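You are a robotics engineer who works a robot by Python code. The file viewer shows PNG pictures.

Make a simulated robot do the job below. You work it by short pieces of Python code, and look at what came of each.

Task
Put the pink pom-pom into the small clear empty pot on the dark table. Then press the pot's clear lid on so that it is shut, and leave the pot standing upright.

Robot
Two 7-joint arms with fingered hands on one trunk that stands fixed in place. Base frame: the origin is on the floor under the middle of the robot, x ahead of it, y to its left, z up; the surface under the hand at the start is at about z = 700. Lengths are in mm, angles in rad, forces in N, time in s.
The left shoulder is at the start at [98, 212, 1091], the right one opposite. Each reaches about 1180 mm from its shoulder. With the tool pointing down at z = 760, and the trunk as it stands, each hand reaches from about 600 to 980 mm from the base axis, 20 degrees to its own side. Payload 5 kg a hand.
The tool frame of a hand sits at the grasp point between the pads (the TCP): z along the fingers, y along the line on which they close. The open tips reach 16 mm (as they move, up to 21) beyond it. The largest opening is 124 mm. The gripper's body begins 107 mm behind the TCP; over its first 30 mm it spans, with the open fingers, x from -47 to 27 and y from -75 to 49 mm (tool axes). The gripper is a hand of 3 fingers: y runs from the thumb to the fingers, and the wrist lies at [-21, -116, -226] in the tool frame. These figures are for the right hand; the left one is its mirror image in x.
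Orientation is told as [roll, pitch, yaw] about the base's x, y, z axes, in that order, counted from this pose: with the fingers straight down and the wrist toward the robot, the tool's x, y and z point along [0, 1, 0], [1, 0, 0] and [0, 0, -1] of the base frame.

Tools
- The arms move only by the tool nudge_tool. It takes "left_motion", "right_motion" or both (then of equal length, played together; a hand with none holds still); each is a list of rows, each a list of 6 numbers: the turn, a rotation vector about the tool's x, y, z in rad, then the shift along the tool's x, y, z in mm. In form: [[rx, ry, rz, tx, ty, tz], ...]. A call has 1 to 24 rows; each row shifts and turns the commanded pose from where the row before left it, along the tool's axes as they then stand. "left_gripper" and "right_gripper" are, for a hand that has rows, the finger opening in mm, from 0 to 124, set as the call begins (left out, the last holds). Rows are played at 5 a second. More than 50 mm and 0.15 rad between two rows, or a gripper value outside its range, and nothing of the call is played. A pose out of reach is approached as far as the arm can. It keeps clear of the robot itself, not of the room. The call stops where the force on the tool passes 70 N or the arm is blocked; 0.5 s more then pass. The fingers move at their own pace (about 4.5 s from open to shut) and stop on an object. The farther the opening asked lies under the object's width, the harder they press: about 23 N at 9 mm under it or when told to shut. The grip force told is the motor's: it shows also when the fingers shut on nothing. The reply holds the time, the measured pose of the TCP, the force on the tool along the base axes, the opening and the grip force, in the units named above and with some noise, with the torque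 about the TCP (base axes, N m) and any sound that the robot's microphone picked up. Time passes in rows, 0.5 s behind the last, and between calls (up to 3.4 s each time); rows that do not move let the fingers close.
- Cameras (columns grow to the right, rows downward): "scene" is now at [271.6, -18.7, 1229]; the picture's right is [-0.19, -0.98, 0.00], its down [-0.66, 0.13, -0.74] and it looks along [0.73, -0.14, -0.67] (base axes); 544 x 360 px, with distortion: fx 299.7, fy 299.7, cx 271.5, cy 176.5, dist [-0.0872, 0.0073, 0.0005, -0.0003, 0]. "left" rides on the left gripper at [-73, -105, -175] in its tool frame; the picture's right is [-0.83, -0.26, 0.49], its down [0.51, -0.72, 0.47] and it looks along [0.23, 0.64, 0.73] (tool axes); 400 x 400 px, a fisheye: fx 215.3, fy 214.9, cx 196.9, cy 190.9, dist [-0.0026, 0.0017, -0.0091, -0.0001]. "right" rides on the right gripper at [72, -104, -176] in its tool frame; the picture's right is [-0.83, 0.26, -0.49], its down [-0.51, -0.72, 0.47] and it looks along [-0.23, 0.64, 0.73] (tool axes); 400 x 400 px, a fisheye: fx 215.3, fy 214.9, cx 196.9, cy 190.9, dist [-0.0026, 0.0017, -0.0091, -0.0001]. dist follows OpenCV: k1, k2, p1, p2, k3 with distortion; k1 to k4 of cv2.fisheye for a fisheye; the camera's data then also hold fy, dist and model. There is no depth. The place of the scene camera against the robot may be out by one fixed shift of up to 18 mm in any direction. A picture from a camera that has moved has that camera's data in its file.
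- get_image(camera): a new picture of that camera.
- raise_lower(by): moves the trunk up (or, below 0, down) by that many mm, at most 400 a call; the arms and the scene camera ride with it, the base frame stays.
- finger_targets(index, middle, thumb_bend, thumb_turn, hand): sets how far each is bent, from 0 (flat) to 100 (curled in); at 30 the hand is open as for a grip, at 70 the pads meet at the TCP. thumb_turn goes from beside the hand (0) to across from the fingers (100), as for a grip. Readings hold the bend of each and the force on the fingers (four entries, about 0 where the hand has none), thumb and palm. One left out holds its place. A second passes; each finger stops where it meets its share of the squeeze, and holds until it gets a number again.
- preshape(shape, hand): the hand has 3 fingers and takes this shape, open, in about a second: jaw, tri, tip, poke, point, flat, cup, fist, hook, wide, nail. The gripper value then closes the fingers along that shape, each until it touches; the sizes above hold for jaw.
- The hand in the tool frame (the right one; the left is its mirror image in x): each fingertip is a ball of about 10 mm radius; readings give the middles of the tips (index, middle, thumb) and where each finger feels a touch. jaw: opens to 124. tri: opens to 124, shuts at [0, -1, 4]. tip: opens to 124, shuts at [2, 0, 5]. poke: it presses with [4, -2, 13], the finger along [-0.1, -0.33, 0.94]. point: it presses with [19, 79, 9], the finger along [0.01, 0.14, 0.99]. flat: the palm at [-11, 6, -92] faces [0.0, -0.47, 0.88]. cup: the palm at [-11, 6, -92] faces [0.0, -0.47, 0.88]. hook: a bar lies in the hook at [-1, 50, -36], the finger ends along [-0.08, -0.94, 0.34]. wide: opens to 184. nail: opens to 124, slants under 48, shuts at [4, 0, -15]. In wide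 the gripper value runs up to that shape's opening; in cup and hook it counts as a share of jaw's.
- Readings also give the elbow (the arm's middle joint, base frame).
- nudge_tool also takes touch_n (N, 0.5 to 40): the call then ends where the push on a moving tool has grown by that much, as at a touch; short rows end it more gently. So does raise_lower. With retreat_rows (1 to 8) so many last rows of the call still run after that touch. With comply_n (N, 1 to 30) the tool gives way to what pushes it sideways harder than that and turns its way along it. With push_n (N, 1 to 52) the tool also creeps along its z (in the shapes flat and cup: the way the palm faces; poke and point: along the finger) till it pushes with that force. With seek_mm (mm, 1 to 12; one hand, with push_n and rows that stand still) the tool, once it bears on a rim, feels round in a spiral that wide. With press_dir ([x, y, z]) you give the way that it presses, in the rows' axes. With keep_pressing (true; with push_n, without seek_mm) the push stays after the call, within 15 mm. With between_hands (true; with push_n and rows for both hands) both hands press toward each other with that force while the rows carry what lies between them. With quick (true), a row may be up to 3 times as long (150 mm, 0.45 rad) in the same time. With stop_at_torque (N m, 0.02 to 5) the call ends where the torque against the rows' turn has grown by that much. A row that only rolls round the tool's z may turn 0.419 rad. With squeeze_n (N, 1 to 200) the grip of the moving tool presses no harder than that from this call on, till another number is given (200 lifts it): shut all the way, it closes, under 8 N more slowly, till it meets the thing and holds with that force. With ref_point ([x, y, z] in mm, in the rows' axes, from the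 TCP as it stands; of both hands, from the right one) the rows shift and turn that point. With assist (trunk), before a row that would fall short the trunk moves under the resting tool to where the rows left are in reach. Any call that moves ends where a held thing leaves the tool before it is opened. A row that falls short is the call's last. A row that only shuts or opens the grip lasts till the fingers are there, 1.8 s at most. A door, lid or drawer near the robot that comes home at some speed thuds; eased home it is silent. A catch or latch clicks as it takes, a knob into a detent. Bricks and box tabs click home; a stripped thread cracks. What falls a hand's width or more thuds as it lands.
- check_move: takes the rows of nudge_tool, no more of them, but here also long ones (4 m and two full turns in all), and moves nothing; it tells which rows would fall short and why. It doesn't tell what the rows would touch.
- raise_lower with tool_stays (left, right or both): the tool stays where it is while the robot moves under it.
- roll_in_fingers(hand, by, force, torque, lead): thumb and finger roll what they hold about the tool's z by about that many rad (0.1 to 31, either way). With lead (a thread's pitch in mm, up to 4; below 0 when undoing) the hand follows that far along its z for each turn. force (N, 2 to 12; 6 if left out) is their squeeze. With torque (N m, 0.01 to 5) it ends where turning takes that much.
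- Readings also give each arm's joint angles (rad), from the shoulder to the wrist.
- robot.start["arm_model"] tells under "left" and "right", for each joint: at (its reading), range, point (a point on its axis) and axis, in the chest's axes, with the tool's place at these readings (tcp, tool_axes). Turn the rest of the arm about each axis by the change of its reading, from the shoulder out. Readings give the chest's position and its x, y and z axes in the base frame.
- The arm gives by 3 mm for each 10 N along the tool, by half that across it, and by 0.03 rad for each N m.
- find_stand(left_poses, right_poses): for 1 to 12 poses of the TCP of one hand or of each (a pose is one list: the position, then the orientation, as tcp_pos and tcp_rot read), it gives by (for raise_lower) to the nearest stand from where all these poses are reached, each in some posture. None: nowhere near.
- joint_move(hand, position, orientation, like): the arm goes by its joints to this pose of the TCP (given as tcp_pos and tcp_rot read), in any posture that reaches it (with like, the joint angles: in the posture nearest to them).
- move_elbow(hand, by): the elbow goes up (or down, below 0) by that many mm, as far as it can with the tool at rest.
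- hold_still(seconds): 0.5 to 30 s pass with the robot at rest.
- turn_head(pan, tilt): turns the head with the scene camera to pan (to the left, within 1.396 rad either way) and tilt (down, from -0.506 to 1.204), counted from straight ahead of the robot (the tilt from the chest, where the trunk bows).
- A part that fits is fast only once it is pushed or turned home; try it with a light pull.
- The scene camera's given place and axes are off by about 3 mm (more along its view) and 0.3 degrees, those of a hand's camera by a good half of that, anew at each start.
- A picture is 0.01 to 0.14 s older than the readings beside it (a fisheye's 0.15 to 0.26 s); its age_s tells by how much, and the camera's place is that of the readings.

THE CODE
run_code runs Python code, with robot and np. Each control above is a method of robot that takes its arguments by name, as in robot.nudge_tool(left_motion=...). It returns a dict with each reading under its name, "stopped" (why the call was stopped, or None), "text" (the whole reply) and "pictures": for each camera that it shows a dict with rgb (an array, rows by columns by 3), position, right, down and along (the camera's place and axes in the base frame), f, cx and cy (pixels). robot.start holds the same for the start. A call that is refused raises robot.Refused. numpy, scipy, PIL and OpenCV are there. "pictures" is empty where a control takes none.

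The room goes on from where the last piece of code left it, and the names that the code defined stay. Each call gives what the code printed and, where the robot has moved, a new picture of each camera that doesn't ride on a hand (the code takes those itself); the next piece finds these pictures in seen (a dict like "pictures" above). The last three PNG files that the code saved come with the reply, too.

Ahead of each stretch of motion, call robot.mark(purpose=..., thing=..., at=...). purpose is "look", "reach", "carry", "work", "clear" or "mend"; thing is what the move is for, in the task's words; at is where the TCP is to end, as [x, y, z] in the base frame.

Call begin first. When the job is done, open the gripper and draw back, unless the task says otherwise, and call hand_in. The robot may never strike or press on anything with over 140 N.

Request:
begin()

```text
The code runs in /workdir/runs/start0.
t: 0.0
left_tcp_pos: [657.9, 303.4, 927.1]
left_tcp_rot: [0.001, 0.001, -0.001]
left_contact_force: [-0.3, 0.4, 0.1]
left_wrist_torque: [0.01, -0.02, 0.02]
left_grip_width: 123.4
left_finger_force: 0.0
left_shape: jaw
left_bend: [30.0, 30.0, 30.0, 97.0]
left_finger forces: [0.1, 0.1, 0.0, 0.0, 0.1, 0.1]
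left_fingertips: [[-9.0, 70.6, 4.0], [16.4, 70.6, 4.6], [-1.2, -71.8, 1.4]]
left_joint angles: [1.316, 0.946, -0.318, 2.251, 0.927, -1.775, 0.73]
left_elbow: [309.6, 592.8, 888.1]
right_tcp_pos: [668.6, -283.0, 1029.7]
right_tcp_rot: [0.0, -0.001, 0.0]
right_contact_force: [0.1, 0.4, -0.3]
right_wrist_torque: [-0.01, -0.03, 0.0]
right_grip_width: 123.5
right_finger_force: 0.0
right_shape: jaw
right_bend: [30.0, 30.0, 30.0, 97.0]
right_finger forces: [0.1, 0.1, 0.0, 0.0, 0.0, 0.0]
right_fingertips: [[8.6, 71.6, 3.8], [-16.4, 72.2, 5.7], [0.0, -72.1, 2.5]]
right_joint angles: [1.724, 0.997, -0.567, 2.175, -2.023, 1.819, -2.309]
right_elbow: [357.1, -603.7, 994.3]
trunk travel left (down, up): [-280.0, 283.0]
chest position: [81.2, 0.4, 1102.9]
chest axes: [[0.8099, 0.0002, -0.5865], [-0.0002, 1.0, 0.0], [0.5865, 0.0001, 0.8099]]
head pan, tilt: [-0.194, 0.733]
at 0 s; pictures: scene
```

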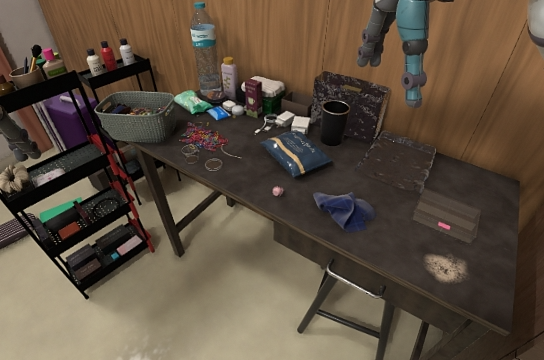

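```python
from PIL import Image
import cv2
print(robot.start.keys())
print({k:v for k,v in robot.start['pictures']['scene'].items() if k!='rgb'})
def save(p,name,box=None,s=3):
    a=p['rgb'] if isinstance(p,dict) else p
    im=Image.fromarray(np.asarray(a).astype(np.uint8))
    if box: im=im.crop(box)
    im=im.resize((int(im.width*s),int(im.height*s)),Image.LANCZOS); im.save(name)
r=robot.get_image(camera='scene'); print(r.keys())
sc=r['pictures']['scene']
save(sc,'scene.png',s=3)
L=robot.get_image(camera='left')['pictures']['left']; R=robot.get_image(camera='right')['pictures']['right']
save(L,'l.png',s=2); save(R,'r.png',s=2)
print({k:v for k,v in R.items() if k!='rgb'})
print(robot.start['arm_model'])
```

```text
dict_keys(['stopped', 'text', 't', 'left_tcp_pos', 'left_tcp_rot', 'left_contact_force', 'left_wrist_torque', 'left_grip_width', 'left_finger_force', 'left_shape', 'left_bend', 'left_finger forces', 'left_fingertips', 'left_joint angles', 'left_elbow', 'right_tcp_pos', 'right_tcp_rot', 'right_contact_force', 'right_wrist_torque', 'right_grip_width', 'right_finger_force', 'right_shape', 'right_bend', 'right_finger forces', 'right_fingertips', 'right_joint angles', 'right_elbow', 'trunk travel left (down, up)', 'chest position', 'chest axes', 'head pan, tilt', 'pictures', 'arm_model'])
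{'position': array([ 271.6,  -18.7, 1229. ]), 'right': array([-0.1928, -0.9812,  0.    ]), 'down': array([-0.6564,  0.129 , -0.7433]), 'along': array([ 0.7294, -0.1433, -0.6689]), 'f': 299.7, 'cx': 271.5, 'cy': 176.5, 'fy': 299.7, 'dist': array([-0.0872,  0.0073,  0.0005, -0.0003,  0.    ]), 'model': 'radial', 'age_s': 0.112}
dict_keys(['stopped', 'text', 'taken', 'pictures'])
{'position': array([ 563.6, -209.6, 1207.4]), 'right': array([ 0.262 , -0.8296,  0.493 ]), 'down': array([-0.7215, -0.5077, -0.4708]), 'along': array([ 0.6409, -0.2323, -0.7316]), 'f': 215.3, 'cx': 196.9, 'cy': 190.9, 'fy': 214.9, 'dist': array([-0.0026,  0.0017, -0.0091, -0.0001]), 'model': 'fisheye', 'age_s': 0.21}
{'left': {'at': [1.3158, 0.94614, -0.31695, 2.25095, 0.92764, -1.77552, 0.72902], 'range': [[-1.15192, 2.96706], [-0.40143, 2.56563], [-2.56563, 2.56563], [0.03491, 2.51327], [-2.86234, 2.86234], [-2.00713, 2.00713], [-3.00197, 3.00197]], 'point': [[20.0, 127.9, 0.0], [20.0, 211.7, 0.0], [101.2, 328.1, -21.2], [308.1, 593.2, -39.8], [337.8, 519.7, 82.5], [344.0, 323.9, 310.2], [396.5, 323.9, 294.0]], 'axis': [[0.0, -1.0, 0.0], [0.2522, 0.0, 0.9677], [-0.5659, -0.8112, 0.1475], [0.6673, -0.5557, -0.4959], [-0.0206, 0.6518, -0.7581], [-0.1956, -0.7462, -0.6363], [-0.9558, -0.0002, 0.294]], 'slides': [False, False, False, False, False, False, False], 'tcp': [570.0, 302.6, 195.4], 'tool_axes': [[-0.0004, 1.0, -0.0005], [0.81, 0.0006, 0.5864], [0.5864, -0.0002, -0.81]]}, 'right': {'at': [1.72421, 0.99728, -0.56741, 2.17555, -2.02284, 1.81916, -2.30855], 'range': [[-1.15192, 2.96706], [-0.40143, 2.56563], [-2.56563, 2.56563], [0.03491, 2.51327], [-2.86234, 2.86234], [-2.00713, 2.00713], [-3.00197, 3.00197]], 'point': [[20.0, -128.0, 0.0], [20.0, -211.7, 0.0], [97.0, -332.3, 11.9], [287.9, -603.1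, 72.1], [304.0, -520.6, 191.2], [290.9, -305.1, 400.0], [343.4, -305.1, 383.8]], 'axis': [[0.0, -1.0, 0.0], [0.1529, 0.0, -0.9882], [0.5363, -0.84, 0.083], [-0.7822, -0.4576, 0.4228], [-0.0439, 0.7175, 0.6952], [-0.2174, 0.6723, -0.7076], [0.956, 0.0003, -0.2934]], 'slides': [False, False, False, False, False, False, False], 'tcp': [516.9, -283.7, 285.3], 'tool_axes': [[-0.0004, 1.0, -0.0003], [0.8097, 0.0005, 0.5869], [0.5869, 0.0, -0.8097]]}}
at 0 s; pictures: scene.png, l.png, r.png
```

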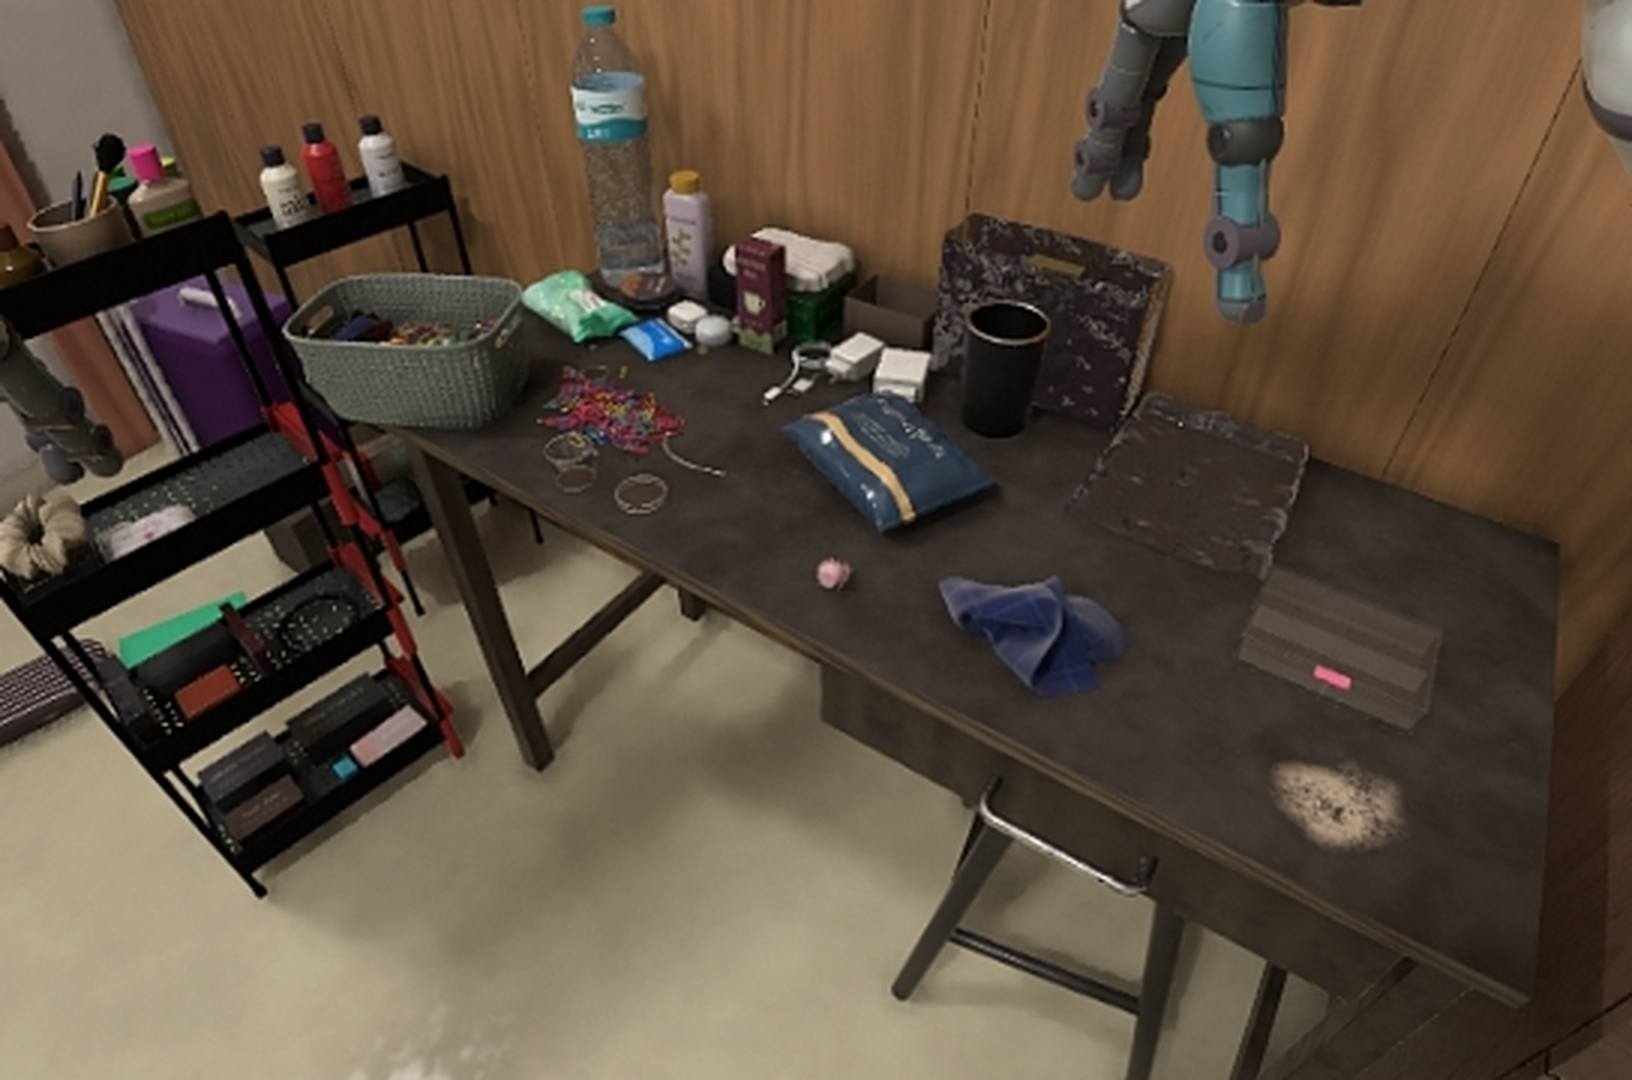

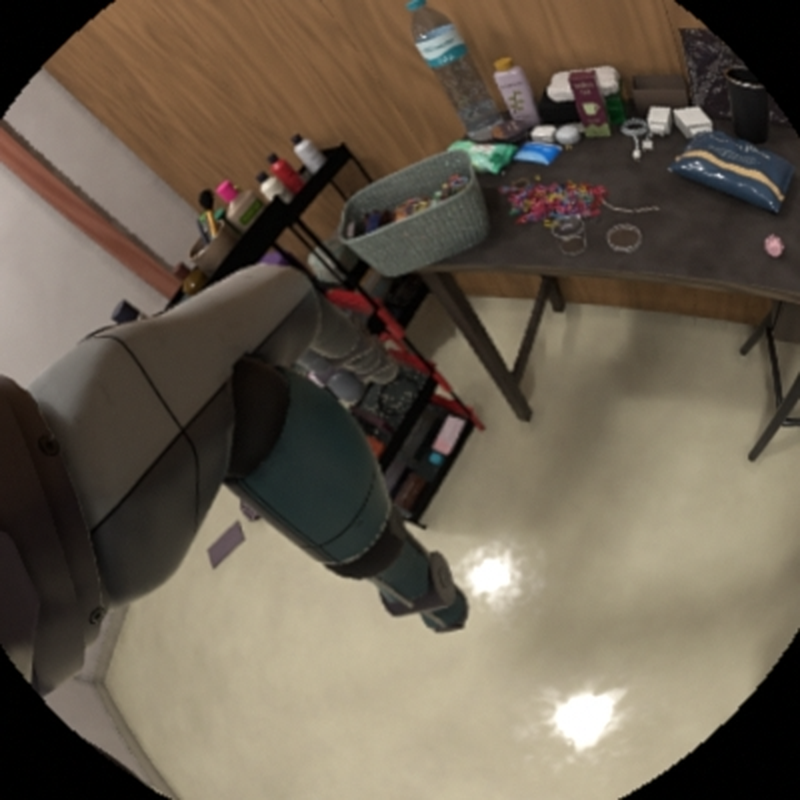

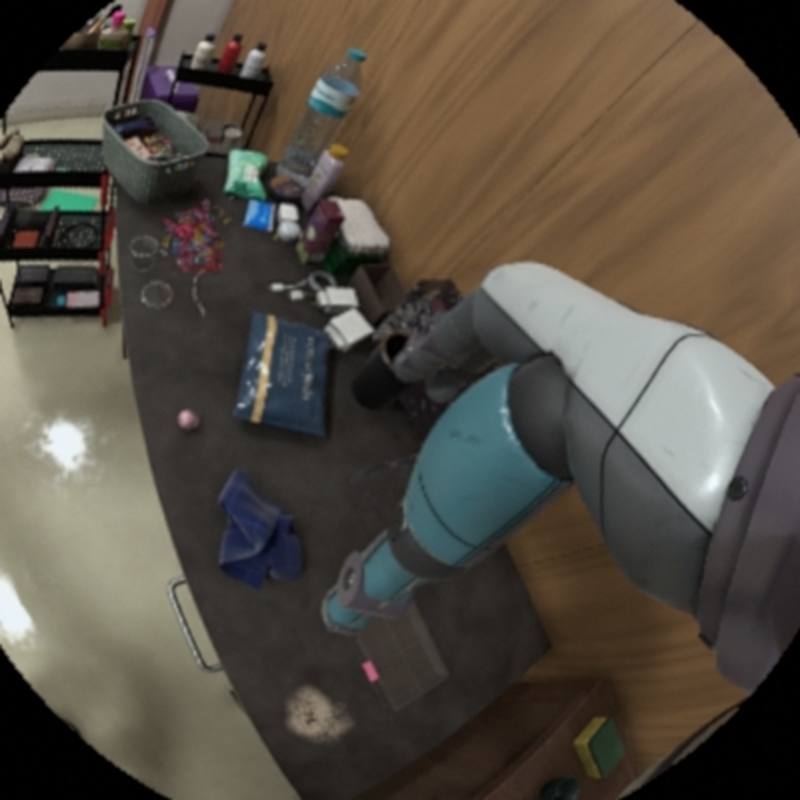

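```python
def pic(cam,n=1):
    ps=[robot.get_image(camera=cam)['pictures'][cam] for _ in range(n)]
    p=dict(ps[-1]); p['rgb']=np.mean([q['rgb'].astype(float) for q in ps],0)
    for k in('position','right','down','along'): p[k]=np.mean([q[k] for q in ps],0)
    return p
def KD(p): return np.array([[p['f'],0,p['cx']],[0,p['fy'],p['cy']],[0,0,1.]]),np.array(p['dist'],float)
def ray(p,u,v):
    K,D=KD(p); pt=np.array([[[u,v]]],float)
    q=(cv2.fisheye.undistortPoints(pt,K,D) if p['model']=='fisheye' else cv2.undistortPoints(pt,K,D))[0,0]
    d=q[0]*p['right']+q[1]*p['down']+p['along']; return d/np.linalg.norm(d)
def onz(p,u,v,z):
    d=ray(p,u,v); return p['position']+d*(z-p['position'][2])/d[2]
def proj(p,P):
    P=np.atleast_2d(np.asarray(P,float)); K,D=KD(p)
    c=(P-p['position'])@np.array([p['right'],p['down'],p['along']]).T
    if p['model']=='fisheye':
        r=np.hypot(c[:,0],c[:,1]); th=np.arctan2(r,c[:,2]); td=th*(1+D[0]*th**2+D[1]*th**4+D[2]*th**6+D[3]*th**8)
        return np.c_[K[0,0]*td*c[:,0]/r+K[0,2],K[1,1]*td*c[:,1]/r+K[1,2]]
    return cv2.projectPoints(c.reshape(-1,1,3),np.zeros(3),np.zeros(3),K,D)[0][:,0]
def tri(obs):
    A=np.zeros((3,3));b=np.zeros(3)
    for p,u,v in obs:
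        d=ray(p,u,v);M=np.eye(3)-np.outer(d,d);A+=M;b+=M@p['position']
    X=np.linalg.solve(A,b); return X,[np.round(proj(p,X)[0]-[u,v],1) for p,u,v in obs]
def zoom(p,name,box,s=10,gain=1.0,curves=(),grid=10):
    a=np.clip(p['rgb']*gain,0,255).astype(np.uint8)[box[1]:box[3],box[0]:box[2]]
    a=np.ascontiguousarray(cv2.resize(a,None,fx=s,fy=s,interpolation=cv2.INTER_CUBIC))
    if grid:
      for u in range(-(-box[0]//grid)*grid,box[2],grid):
        x=int((u-box[0]+.5)*s); cv2.line(a,(x,0),(x,8),(255,255,0),1); cv2.putText(a,str(u),(x-12,22),0,.4,(255,255,0),1)
      for v in range(-(-box[1]//grid)*grid,box[3],grid):
        y=int((v-box[1]+.5)*s); cv2.line(a,(0,y),(8,y),(255,255,0),1); cv2.putText(a,str(v),(10,y+4),0,.4,(255,255,0),1)
    for P,col in curves:
        for u,v in proj(p,P): cv2.circle(a,(int((u-box[0]+.5)*s),int((v-box[1]+.5)*s)),1,col,-1)
    if name: Image.fromarray(a).save(name)
    return a
sc=pic('scene',12);L=pic('left',12);R=pic('right',12)
zoom(sc,'a.png',(165,125,295,210),10,1.6)
zoom(L,'b.png',(260,90,340,145),14,1.6)
zoom(R,'c.png',(50,105,115,165),14,1.6)
```

```text
at 0 s; pictures: a.png, b.png, c.png
```

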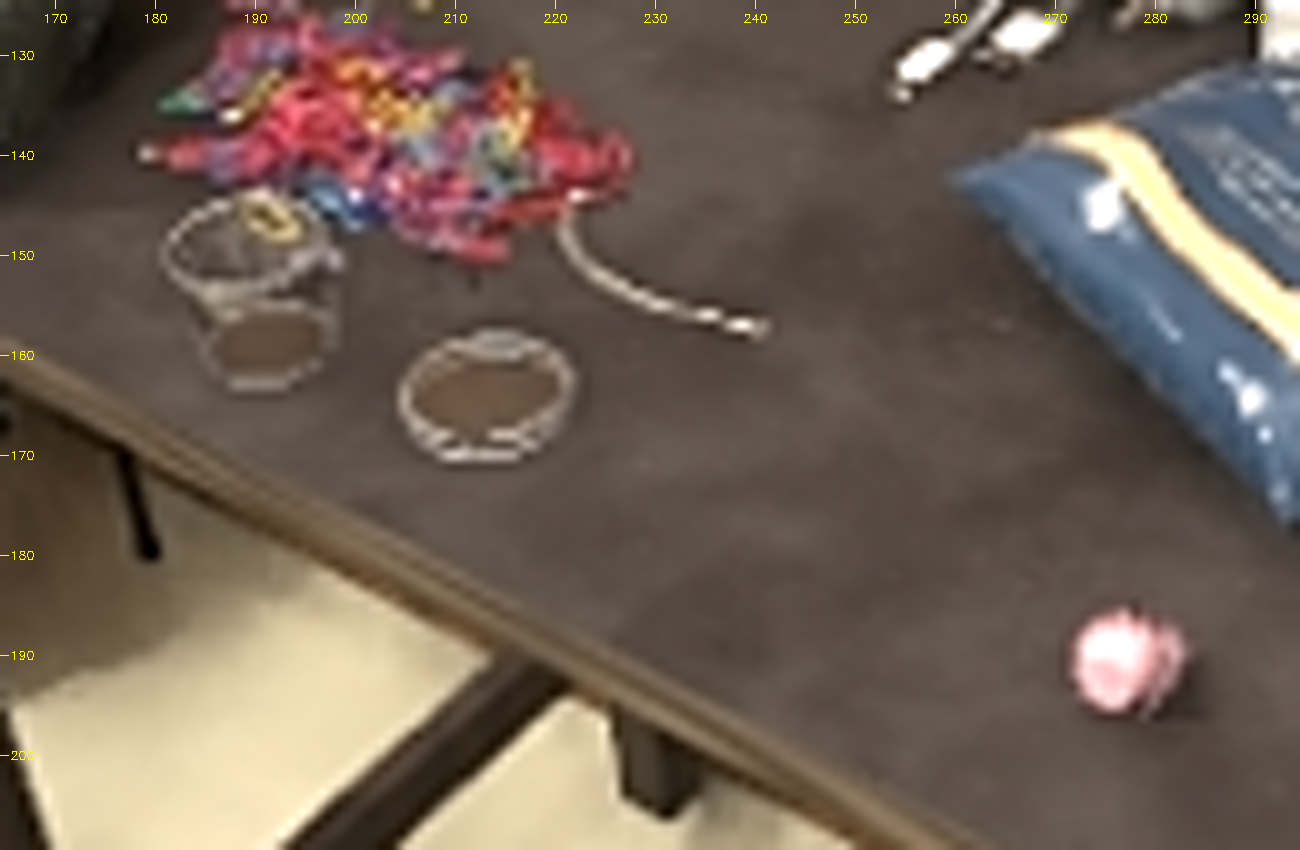

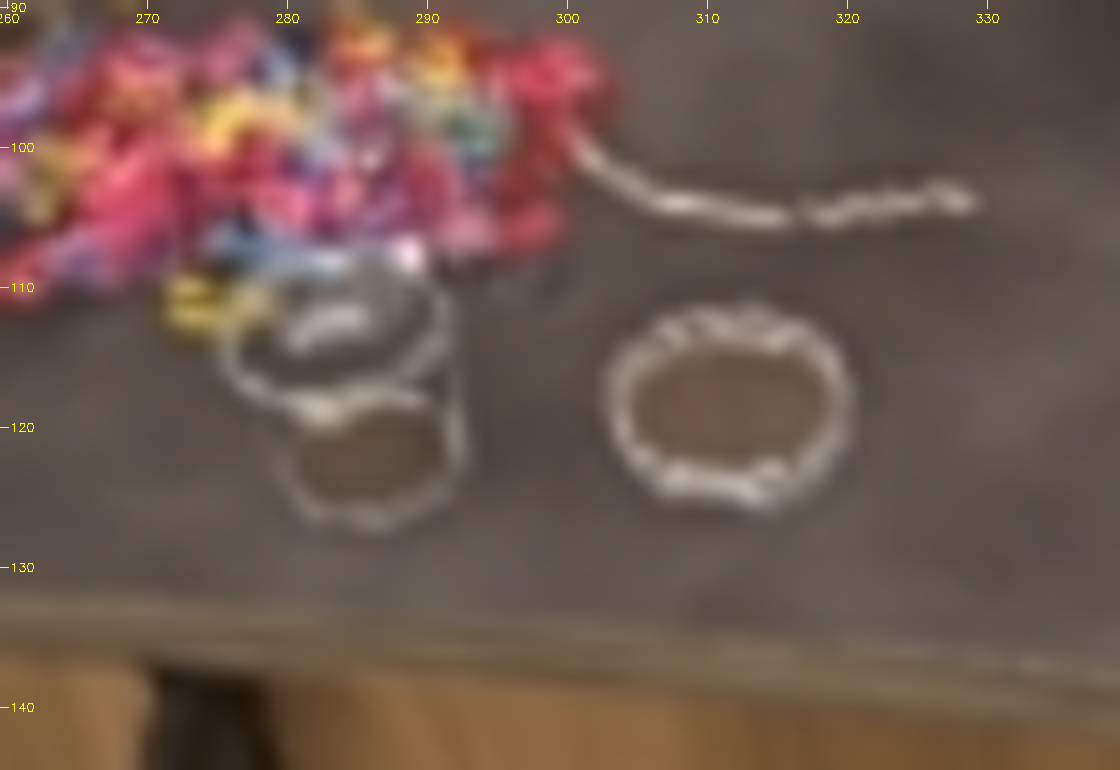

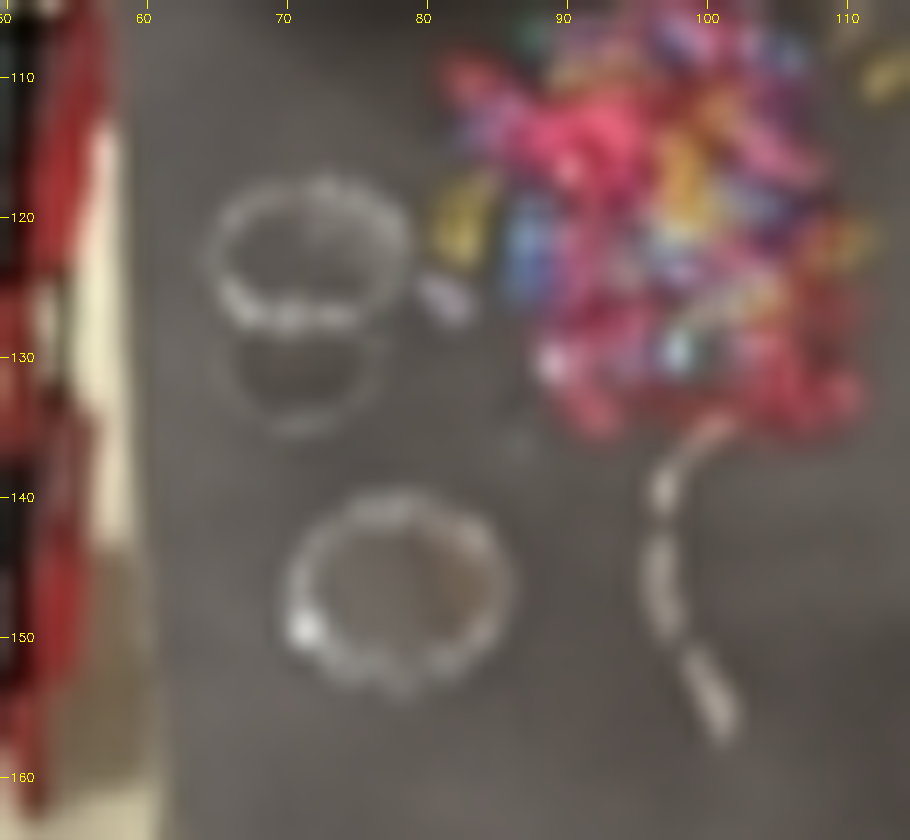

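```python
def pinkc(p,box):
    a=p['rgb'][box[1]:box[3],box[0]:box[2]]
    m=(a[...,0]-a[...,1]>22)&(a[...,0]>85)
    v,u=np.nonzero(m); return u.mean()+box[0],v.mean()+box[1],2*np.sqrt(m.sum()/np.pi)
a=pinkc(sc,(268,182,288,200));b=pinkc(L,(378,114,396,132));c=pinkc(R,(85,200,104,219));print(a,b,c)
for n,(a,b,c) in dict(pom=(a[:2],b[:2],c[:2]),lid=((213.2,164),(311.5,118.5),(78,146.5)),rim=((189.2,148.9),(283.7,113.2),(71.7,122.5)),bot=((191.4,158.7),(286,122.2),(71,130.5)),chain=((240.5,157.2),(328.7,104),(101.5,157))).items():
    print(n,tri([(L,*b),(R,*c)]),tri([(sc,*a),(L,*b),(R,*c)]), onz(sc,*a,700))
zoom(sc,'a.png',(260,175,300,205),20,1.2)
zoom(L,'b.png',(370,108,400,138),20,1.2)
zoom(R,'c.png',(80,195,110,225),20,1.2)
```

```text
(np.float64(276.9493670886076), np.float64(190.40506329113924), np.float64(10.02925341359355)) (np.float64(386.5), np.float64(122.5), np.float64(9.965574970333758)) (np.float64(93.23076923076923), np.float64(208.84615384615384), np.float64(8.136857890256438))
pom (array([ 769.78548639, -135.51326669,  716.29578804]), [array([-0.5, -0.6]), array([-0.3,  0.7])]) (array([ 769.64610303, -133.0445054 ,  720.41217804]), [array([1.3, 1.2]), array([-0.8, -1.4]), array([-1. , -0.5])]) [ 794.61520327 -135.39027251  700.        ]
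lid (array([907.26909099,   7.8052678 , 709.20788895]), [array([-0.5, -0.5]), array([-0.2,  0.6])]) (array([905.91710016,  10.6946984 , 714.23326606]), [array([2. , 1.4]), array([-1.2, -1.2]), array([-1.2, -0.7])]) [930.60330565  16.80557161 700.        ]
rim (array([943.77607972,  65.35595944, 739.88547767]), [array([-0.6, -0.7]), array([-0.3,  0.8])]) (array([941.99771808,  68.26378321, 745.5393544 ]), [array([2.4, 1.8]), array([-1.7, -1.5]), array([-1.3, -0.7])]) [1015.5262996    83.70088982  700.        ]
bot (array([945.09256384,  65.49292644, 705.83134618]), [array([-0.4, -0.4]), array([-0.2,  0.5])]) (array([943.26700477,  68.38121594, 711.51195765]), [array([2.4, 1.5]), array([-1.4, -1.1]), array([-1.1, -0.9])]) [966.7186224   76.95603263 700.        ]
chain (array([922.62448945, -67.66708691, 705.49009058]), [array([-0.4, -0.4]), array([-0.2,  0.5])]) (array([920.96588028, -64.4118291 , 712.11571848]), [array([1.9, 1.9]), array([-1.1, -1.5]), array([-1.1, -1.1])]) [946.04718419 -61.29438858 700.        ]
at 0 s; pictures: a.png, b.png, c.png
```

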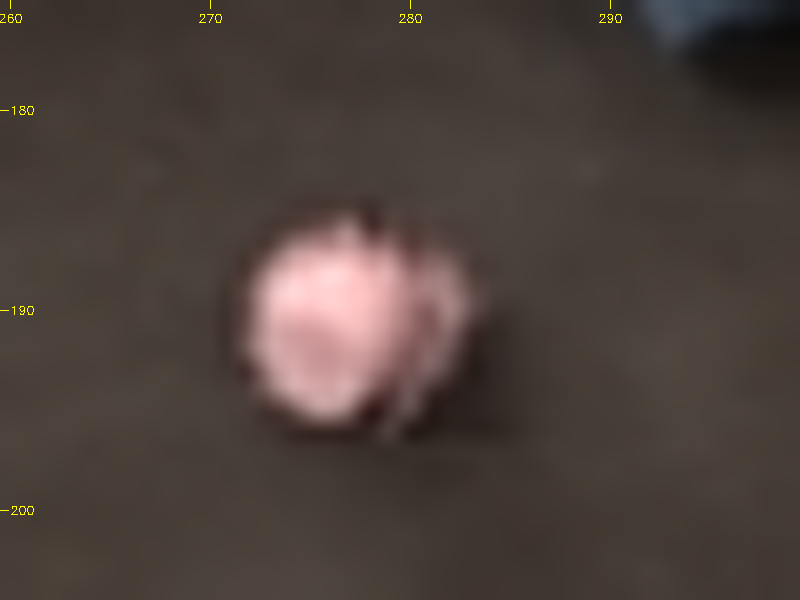

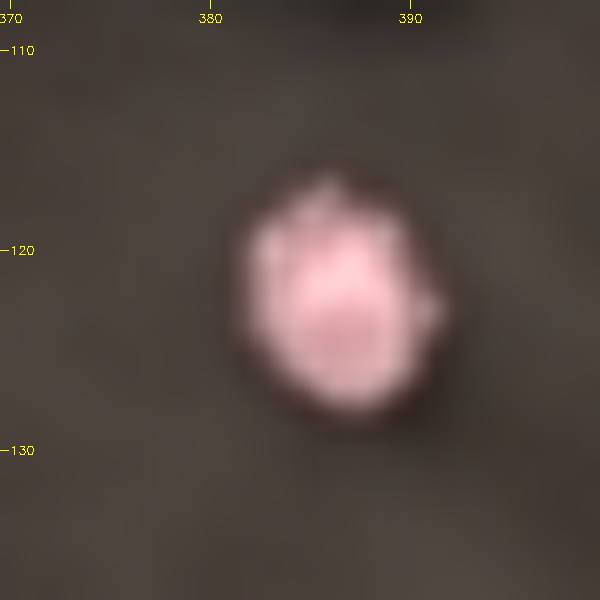

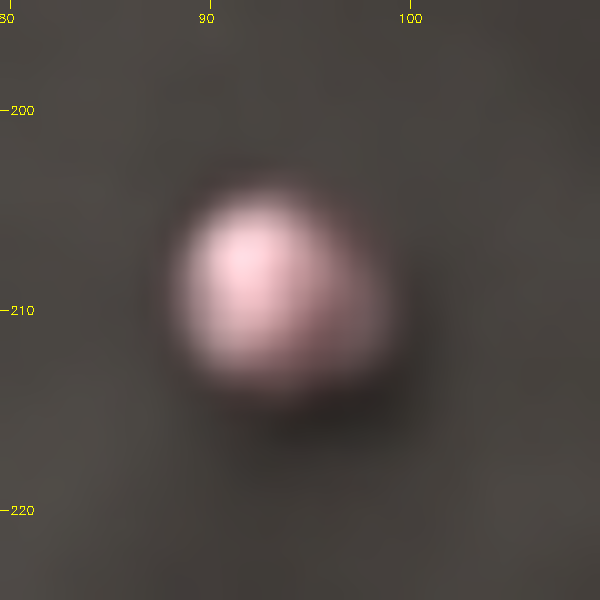

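```python
from scipy.spatial.transform import Rotation as Rot, Slerp
R0=np.array([[0,1,0],[1,0,0],[0,0,-1.]]).T
def RM(rpy): return Rot.from_euler('xyz',rpy).as_matrix()@R0
def circ(c,r,n=60): 
    t=np.linspace(0,2*np.pi,n,endpoint=False); return np.array(c)+r*np.c_[np.cos(t),np.sin(t),0*t]
for yaw in (0,0.3,0.6,0.9,1.2):
    ps=[[770,-135,720,0,0,yaw],[907,8,718,0,0,yaw],[944,65,750,0,0,yaw],[944,65,810,0,0,yaw]]
    print(yaw,robot.find_stand(right_poses=ps)['text'])
for yaw in (0,-0.3,-0.6):
    ps=[[907,8,718,0,0,yaw],[944,65,750,0,0,yaw],[944,65,810,0,0,yaw]]
    print('L',yaw,robot.find_stand(left_poses=ps)['text'])
cv=[(circ([944.3,65.4,740],22.5),(0,255,0)),(circ([944.3,65.4,704],19),(0,255,0)),(circ([907.3,7.8,712],24),(0,255,255)),(circ([907.3,7.8,704],24),(255,0,255))]
zoom(L,'b.png',(260,90,340,145),14,1.6,cv)
zoom(R,'c.png',(50,105,115,165),14,1.6,cv);
for uv in [(165,158),(258,209),(400,279),(261,142),(296,177),(333,163),(313,195),(330,212),(179,140),(214,150),(221,147),(240,157),(160,143),(175,133),(110,139)]:
    q=dict(sc);q['position']=sc['position']+[-5,-6,-14]; print(uv,onz(q,*uv,704).round())
```

```text
0 by: -200.0
0.3 by: -200.0
0.6 by: -200.0
0.9 by: -200.0
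1.2 by: -200.0
L 0 by: -100.0
L -0.3 by: -100.0
L -0.6 by: -100.0
(165, 158) [956. 141. 704.]
(258, 209) [721. -83. 704.]
(400, 279) [ 494. -316.  704.]
(261, 142) [ 978. -133.  704.]
(296, 177) [ 810. -195.  704.]
(333, 163) [ 845. -307.  704.]
(313, 195) [ 740. -219.  704.]
(330, 212) [ 681. -241.  704.]
(179, 140) [1037.  105.  704.]
(214, 150) [966.   4. 704.]
(221, 147) [976. -16. 704.]
(240, 157) [919. -65. 704.]
(160, 143) [1033.  161.  704.]
(175, 133) [1078.  119.  704.]
(110, 139) [1087.  317.  704.]
at 0 s; pictures: scene, b.png, c.png
```

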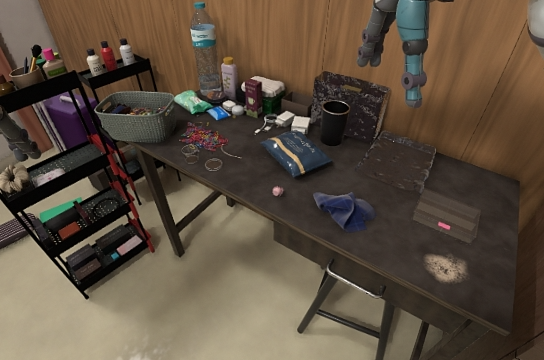

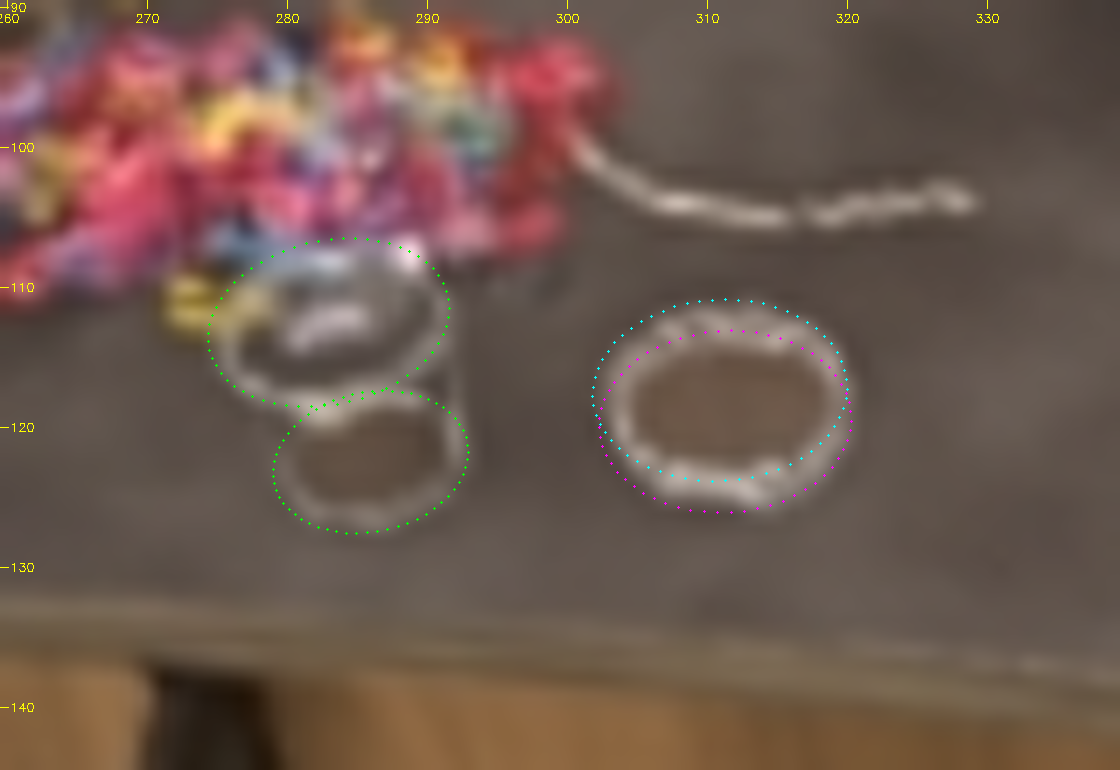

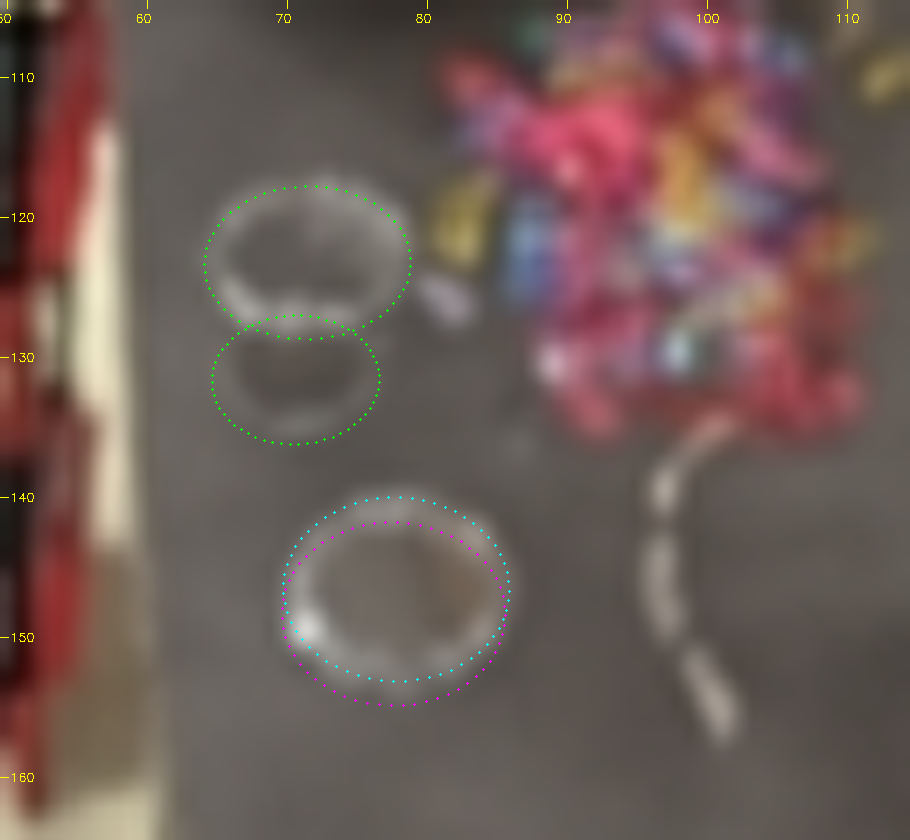

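```python
for yaw in (0.3,0,-0.3,-0.6,-0.9,-1.2):
    ps=[[770,-135,718,0,0,yaw],[770,-135,800,0,0,yaw],[907,8,718,0,0,yaw],[944,65,745,0,0,yaw],[944,65,810,0,0,yaw]]
    print('L',yaw,robot.find_stand(left_poses=ps)['text'],[robot.find_stand(left_poses=[p])['text'] for p in ps])
q=dict(sc);q['position']=sc['position']+[-5,-6,-14]
for uv in [(87,298),(153,252),(180,256),(300,333)]: print(uv,onz(q,*uv,0).round())
for uv in [(519,182),(510,333)]: print(uv,onz(q,*uv,704).round())
def pose(r,h): return np.array(r[h+'_tcp_pos'],float),RM(r[h+'_tcp_rot'])
def row(p0,Ra,p1,Rb): return list(Rot.from_matrix(Ra.T@Rb).as_rotvec())+list(Ra.T@(np.array(p1)-p0))
p,Ra=pose(robot.start,'left')
for yaw in (-0.3,-0.6):
    wp=[(p,Ra)]+[(np.array(x,float),RM([0,0,yaw])) for x in [(770,-135,800),(770,-135,718),(944,65,790),(944,65,750),(907,8,718)]]
    print(robot.check_move(left_motion=[row(*a,*b) for a,b in zip(wp,wp[1:])])['text'])
```

```text
L 0.3 by: -100.0 ['by: 0.0', 'by: 0.0', 'by: 0.0', 'by: -100.0', 'by: -100.0']
L 0 by: -100.0 ['by: 0.0', 'by: 0.0', 'by: 0.0', 'by: -100.0', 'by: 0.0']
L -0.3 by: -100.0 ['by: 0.0', 'by: 0.0', 'by: 0.0', 'by: -100.0', 'by: -100.0']
L -0.6 by: -100.0 ['by: 0.0', 'by: 0.0', 'by: -100.0', 'by: -100.0', 'by: -100.0']
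L -0.9 by: -200.0 ['by: 0.0', 'by: 0.0', 'by: -100.0', 'by: -200.0', 'by: -200.0']
L -1.2 by: -200.0 ['by: 0.0', 'by: 0.0', 'by: -200.0', 'by: -200.0', 'by: -200.0']
(87, 298) [975. 649.   0.]
(153, 252) [1169.  378.    0.]
(180, 256) [1123.  248.    0.]
(300, 333) [ 676. -218.    0.]
(519, 182) [ 675. -778.  704.]
(510, 333) [ 354. -457.  704.]
every row is in reach
left fingertips at the last pose, as now bent (base frame): [[973.0, -22.0, 715.0], [980.0, 2.0, 714.0], [839.0, 29.0, 716.0]]
every row is in reach
left fingertips at the last pose, as now bent (base frame): [[961.0, -40.0, 715.0], [975.0, -19.0, 714.0], [848.0, 48.0, 716.0]]
at 0 s; pictures: scene
```

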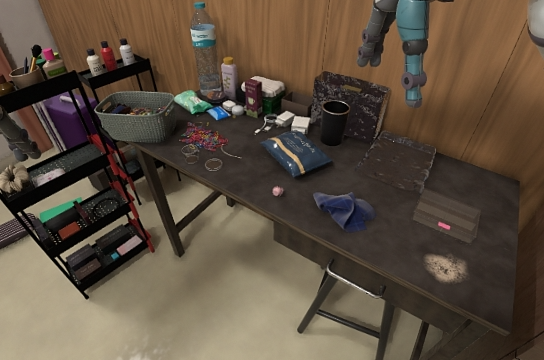

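```python
AM=robot.start['arm_model']
def fk(h,q,r=robot.start):
    m=AM[h]; Rr=np.eye(3); t=np.zeros(3); pts=[]
    for i in range(7):
        a=np.array(m['axis'][i]);a/=np.linalg.norm(a);c=np.array(m['point'][i]); pts.append(Rr@c+t)
        Q=Rot.from_rotvec(a*(q[i]-m['at'][i])).as_matrix(); t=t+Rr@(c-Q@c); Rr=Rr@Q
    C=np.array(r['chest axes']).T; cp=np.array(r['chest position'])
    return C@(Rr@np.array(m['tcp'])+t)+cp, C@Rr@np.array(m['tool_axes']).T,[C@x+cp for x in pts]
q0=np.array(AM['left']['at']); print(fk('left',q0)[:2])
for e in (0.04,0.3,0.6,0.9,1.2,1.5):
    q=q0.copy();q[3]=e; P=fk('left',q)[2]; print(e,np.linalg.norm(P[5]-P[1]))
from scipy.optimize import least_squares
def ik(h,p,Rm,q0,r=robot.start):
    rg=np.array(AM[h]['range'])
    def f(q):
        a,b,_=fk(h,q,r); return np.r_[a-p,300*Rot.from_matrix(b.T@Rm).as_rotvec(),2*(q-q0)]
    s=least_squares(f,q0,bounds=(rg[:,0],rg[:,1])); return s.x,np.linalg.norm(s.fun[:6])
for yaw in (0,-0.3,-0.6):
  for x in [(770,-135,718),(944,65,790),(944,65,745),(907,8,718)]:
    q,e=ik('left',np.array(x),RM([0,0,yaw]),q0); print(yaw,x,q.round(2),round(e,1),fk('left',q)[2][3].round())
zoom(R,'c.png',(140,260,400,400),5,1.8,grid=20);
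```

```text
(array([657.38458, 303.13354, 926.84946]), array([[-8.1721000e-04,  9.9994248e-01, -1.3960000e-04],
       [ 9.9999987e-01,  8.2064000e-04, -1.6372000e-04],
       [-1.7035000e-04, -1.3964000e-04, -9.9994260e-01]]))
0.04 921.2353216965795
0.3 920.4117636437089
0.6 900.2037917466491
0.9 859.813830466037
1.2 800.1550433780617
1.5 722.5780332116084
0 (770, -135, 718) [ 1.46  0.15 -0.98  1.7   0.23 -1.68  0.99] 0.0 [463. 252. 783.]
0 (944, 65, 790) [ 1.62  0.32 -0.77  1.42  0.47 -1.47  0.65] 0.0 [498. 338. 860.]
0 (944, 65, 745) [ 1.57  0.32 -0.78  1.4   0.44 -1.41  0.65] 0.0 [487. 337. 840.]
0 (907, 8, 718) [ 1.52  0.27 -0.83  1.46  0.37 -1.45  0.75] 0.0 [477. 315. 817.]
-0.3 (770, -135, 718) [ 1.45  0.2  -0.94  1.72  0.38 -1.52  0.72] 0.0 [459. 276. 782.]
-0.3 (944, 65, 790) [ 1.61  0.34 -0.73  1.39  0.64 -1.37  0.33] 0.0 [495. 350. 861.]
-0.3 (944, 65, 745) [ 1.57  0.34 -0.74  1.37  0.62 -1.31  0.33] 0.0 [483. 349. 842.]
-0.3 (907, 8, 718) [ 1.52  0.3  -0.79  1.45  0.54 -1.33  0.43] 0.0 [473. 331. 818.]
-0.6 (770, -135, 718) [ 1.45  0.23 -0.91  1.7   0.56 -1.4   0.41] 0.0 [458. 293. 785.]
-0.6 (944, 65, 790) [ 1.62  0.34 -0.68  1.33  0.83 -1.33 -0.03] 0.0 [497. 350. 864.]
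-0.6 (944, 65, 745) [ 1.57  0.34 -0.69  1.3   0.82 -1.27 -0.05] 0.0 [486. 349. 846.]
-0.6 (907, 8, 718) [ 1.52  0.31 -0.75  1.4   0.75 -1.26  0.07] 0.0 [475. 336. 822.]
at 0 s; pictures: c.png
```

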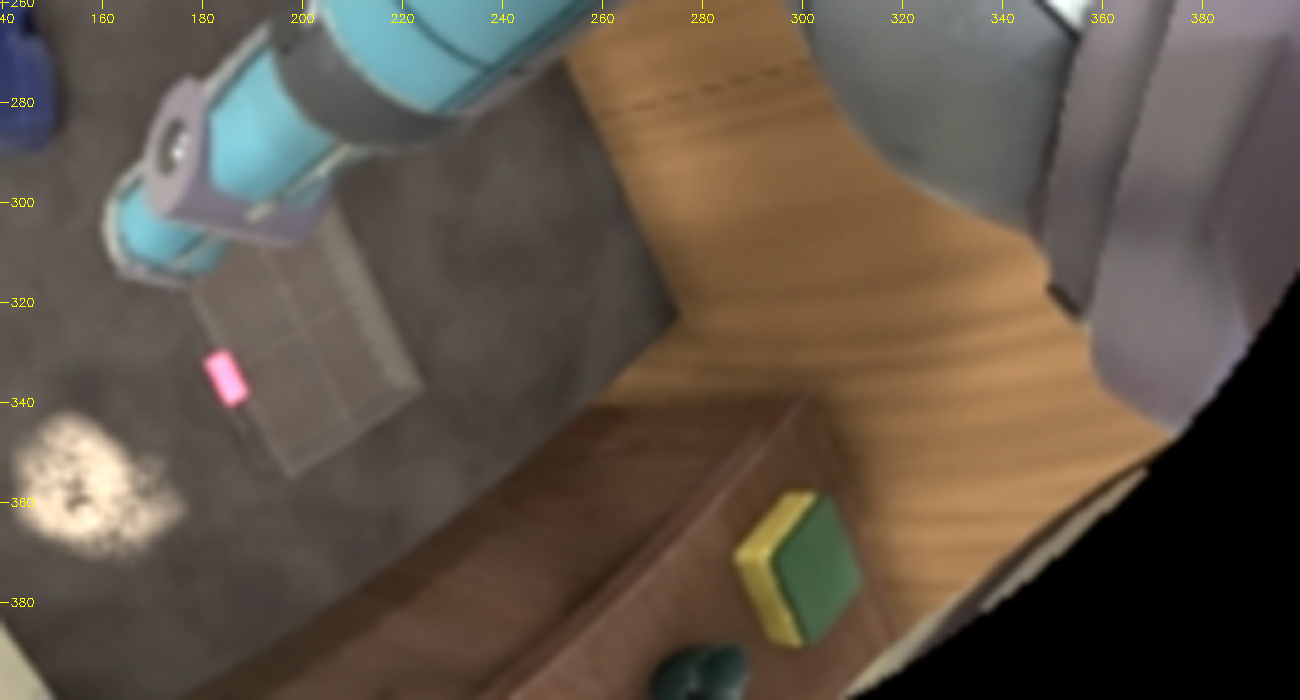

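```python
from scipy.interpolate import CubicSpline
last=robot.start
def path_rows(p0,Ra,p1,Rb,ctrl=None,vmax=35,n=None):
    # Bezier through control points, eased
    P=np.array([p0]+list(ctrl or [])+[p1],float)
    from math import comb
    t=np.linspace(0,1,400); k=len(P)-1
    C=sum(comb(k,i)*((1-t)**(k-i)*t**i)[:,None]*P[i] for i in range(k+1))
    s=np.r_[0,np.cumsum(np.linalg.norm(np.diff(C,axis=0),axis=1))]
    ang=np.linalg.norm(Rot.from_matrix(Ra.T@Rb).as_rotvec())
    if n is None: n=int(min(24,max(2,np.ceil(1.5*s[-1]/vmax),np.ceil(1.5*ang/0.11))))
    u=np.linspace(0,1,n+1); e=3*u**2-2*u**3
    pts=np.c_[[np.interp(e*s[-1],s,C[:,j]) for j in range(3)]].T
    Rs=Slerp([0,1],Rot.from_matrix([Ra,Rb]))(e).as_matrix()
    return [[float(x) for x in row(pts[i],Rs[i],pts[i+1],Rs[i+1])] for i in range(n)]
def show(r):
    global last; last=r
    print('stopped',r['stopped'])
    print('\n'.join(l for l in r['text'].split('\n') if not l.startswith(('right_','head','trunk','chest axes'))))
    p,Rm=pose(r,'left'); print('tips base',(p+np.array(r['left_fingertips'])@Rm.T).round(1).tolist())
cmd=pose(robot.start,'left')
def go(p1,rpy,ctrl=None,vmax=35,n=None,extra=0,check=False,**kw):
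    global cmd
    rows=path_rows(*cmd,np.array(p1,float),RM(rpy),ctrl,vmax,n)+[[0]*6]*extra
    if check: return print(len(rows),robot.check_move(left_motion=rows)['text'])
    r=robot.nudge_tool(left_motion=rows,**kw); show(r)
    cmd=(np.array(p1,float),RM(rpy)) if not r['stopped'] else pose(r,'left')
    return r
Y=[0,0,-0.35]
tgt=[768,-138,775]
go(tgt,Y,ctrl=[[760,-100,880]],vmax=42,check=True)
robot.mark(purpose='reach',thing='pink pom-pom',at=tgt)
r=go(tgt,Y,ctrl=[[760,-100,880]],vmax=42,left_gripper=50)
L1=pic('left',8);R1=pic('right',8)
save(L1,'l.png',s=2.5);save(R1,'r.png',s=2.5)
```

```text
18 every row is in reach
left fingertips at the last pose, as now bent (base frame): [[832.0, -171.0, 771.0], [841.0, -148.0, 770.0], [701.0, -114.0, 773.0]]
stopped None
t: 4.0
left_tcp_pos: [769.2, -140.4, 776.3]
left_tcp_rot: [-0.005, -0.003, -0.347]
left_contact_force: [0.9, -0.1, -0.2]
left_wrist_torque: [0.04, -0.03, 0.02]
left_grip_width: 51.4
left_finger_force: 0.1
left_shape: jaw
left_bend: [54.0, 54.0, 53.0, 100.0]
left_finger forces: [0.0, 0.0, 0.1, 0.0, 0.1, 0.0]
left_fingertips: [[-8.0, 34.5, 5.2], [15.2, 35.1, 5.1], [0.3, -36.3, 3.3]]
left_joint angles: [1.564, 0.223, -0.984, 1.751, 0.503, -1.557, 0.745]
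left_elbow: [492.1, 289.0, 828.1]
left joints allow a turn about the tool's z of: [3.665, -1.571]
chest position: [81.2, 0.2, 1102.6]
tips base [[798.9, -159.7, 771.2], [807.4, -138.1, 771.2], [735.2, -127.8, 772.9]]
at 4 s; pictures: scene, l.png, r.png
```

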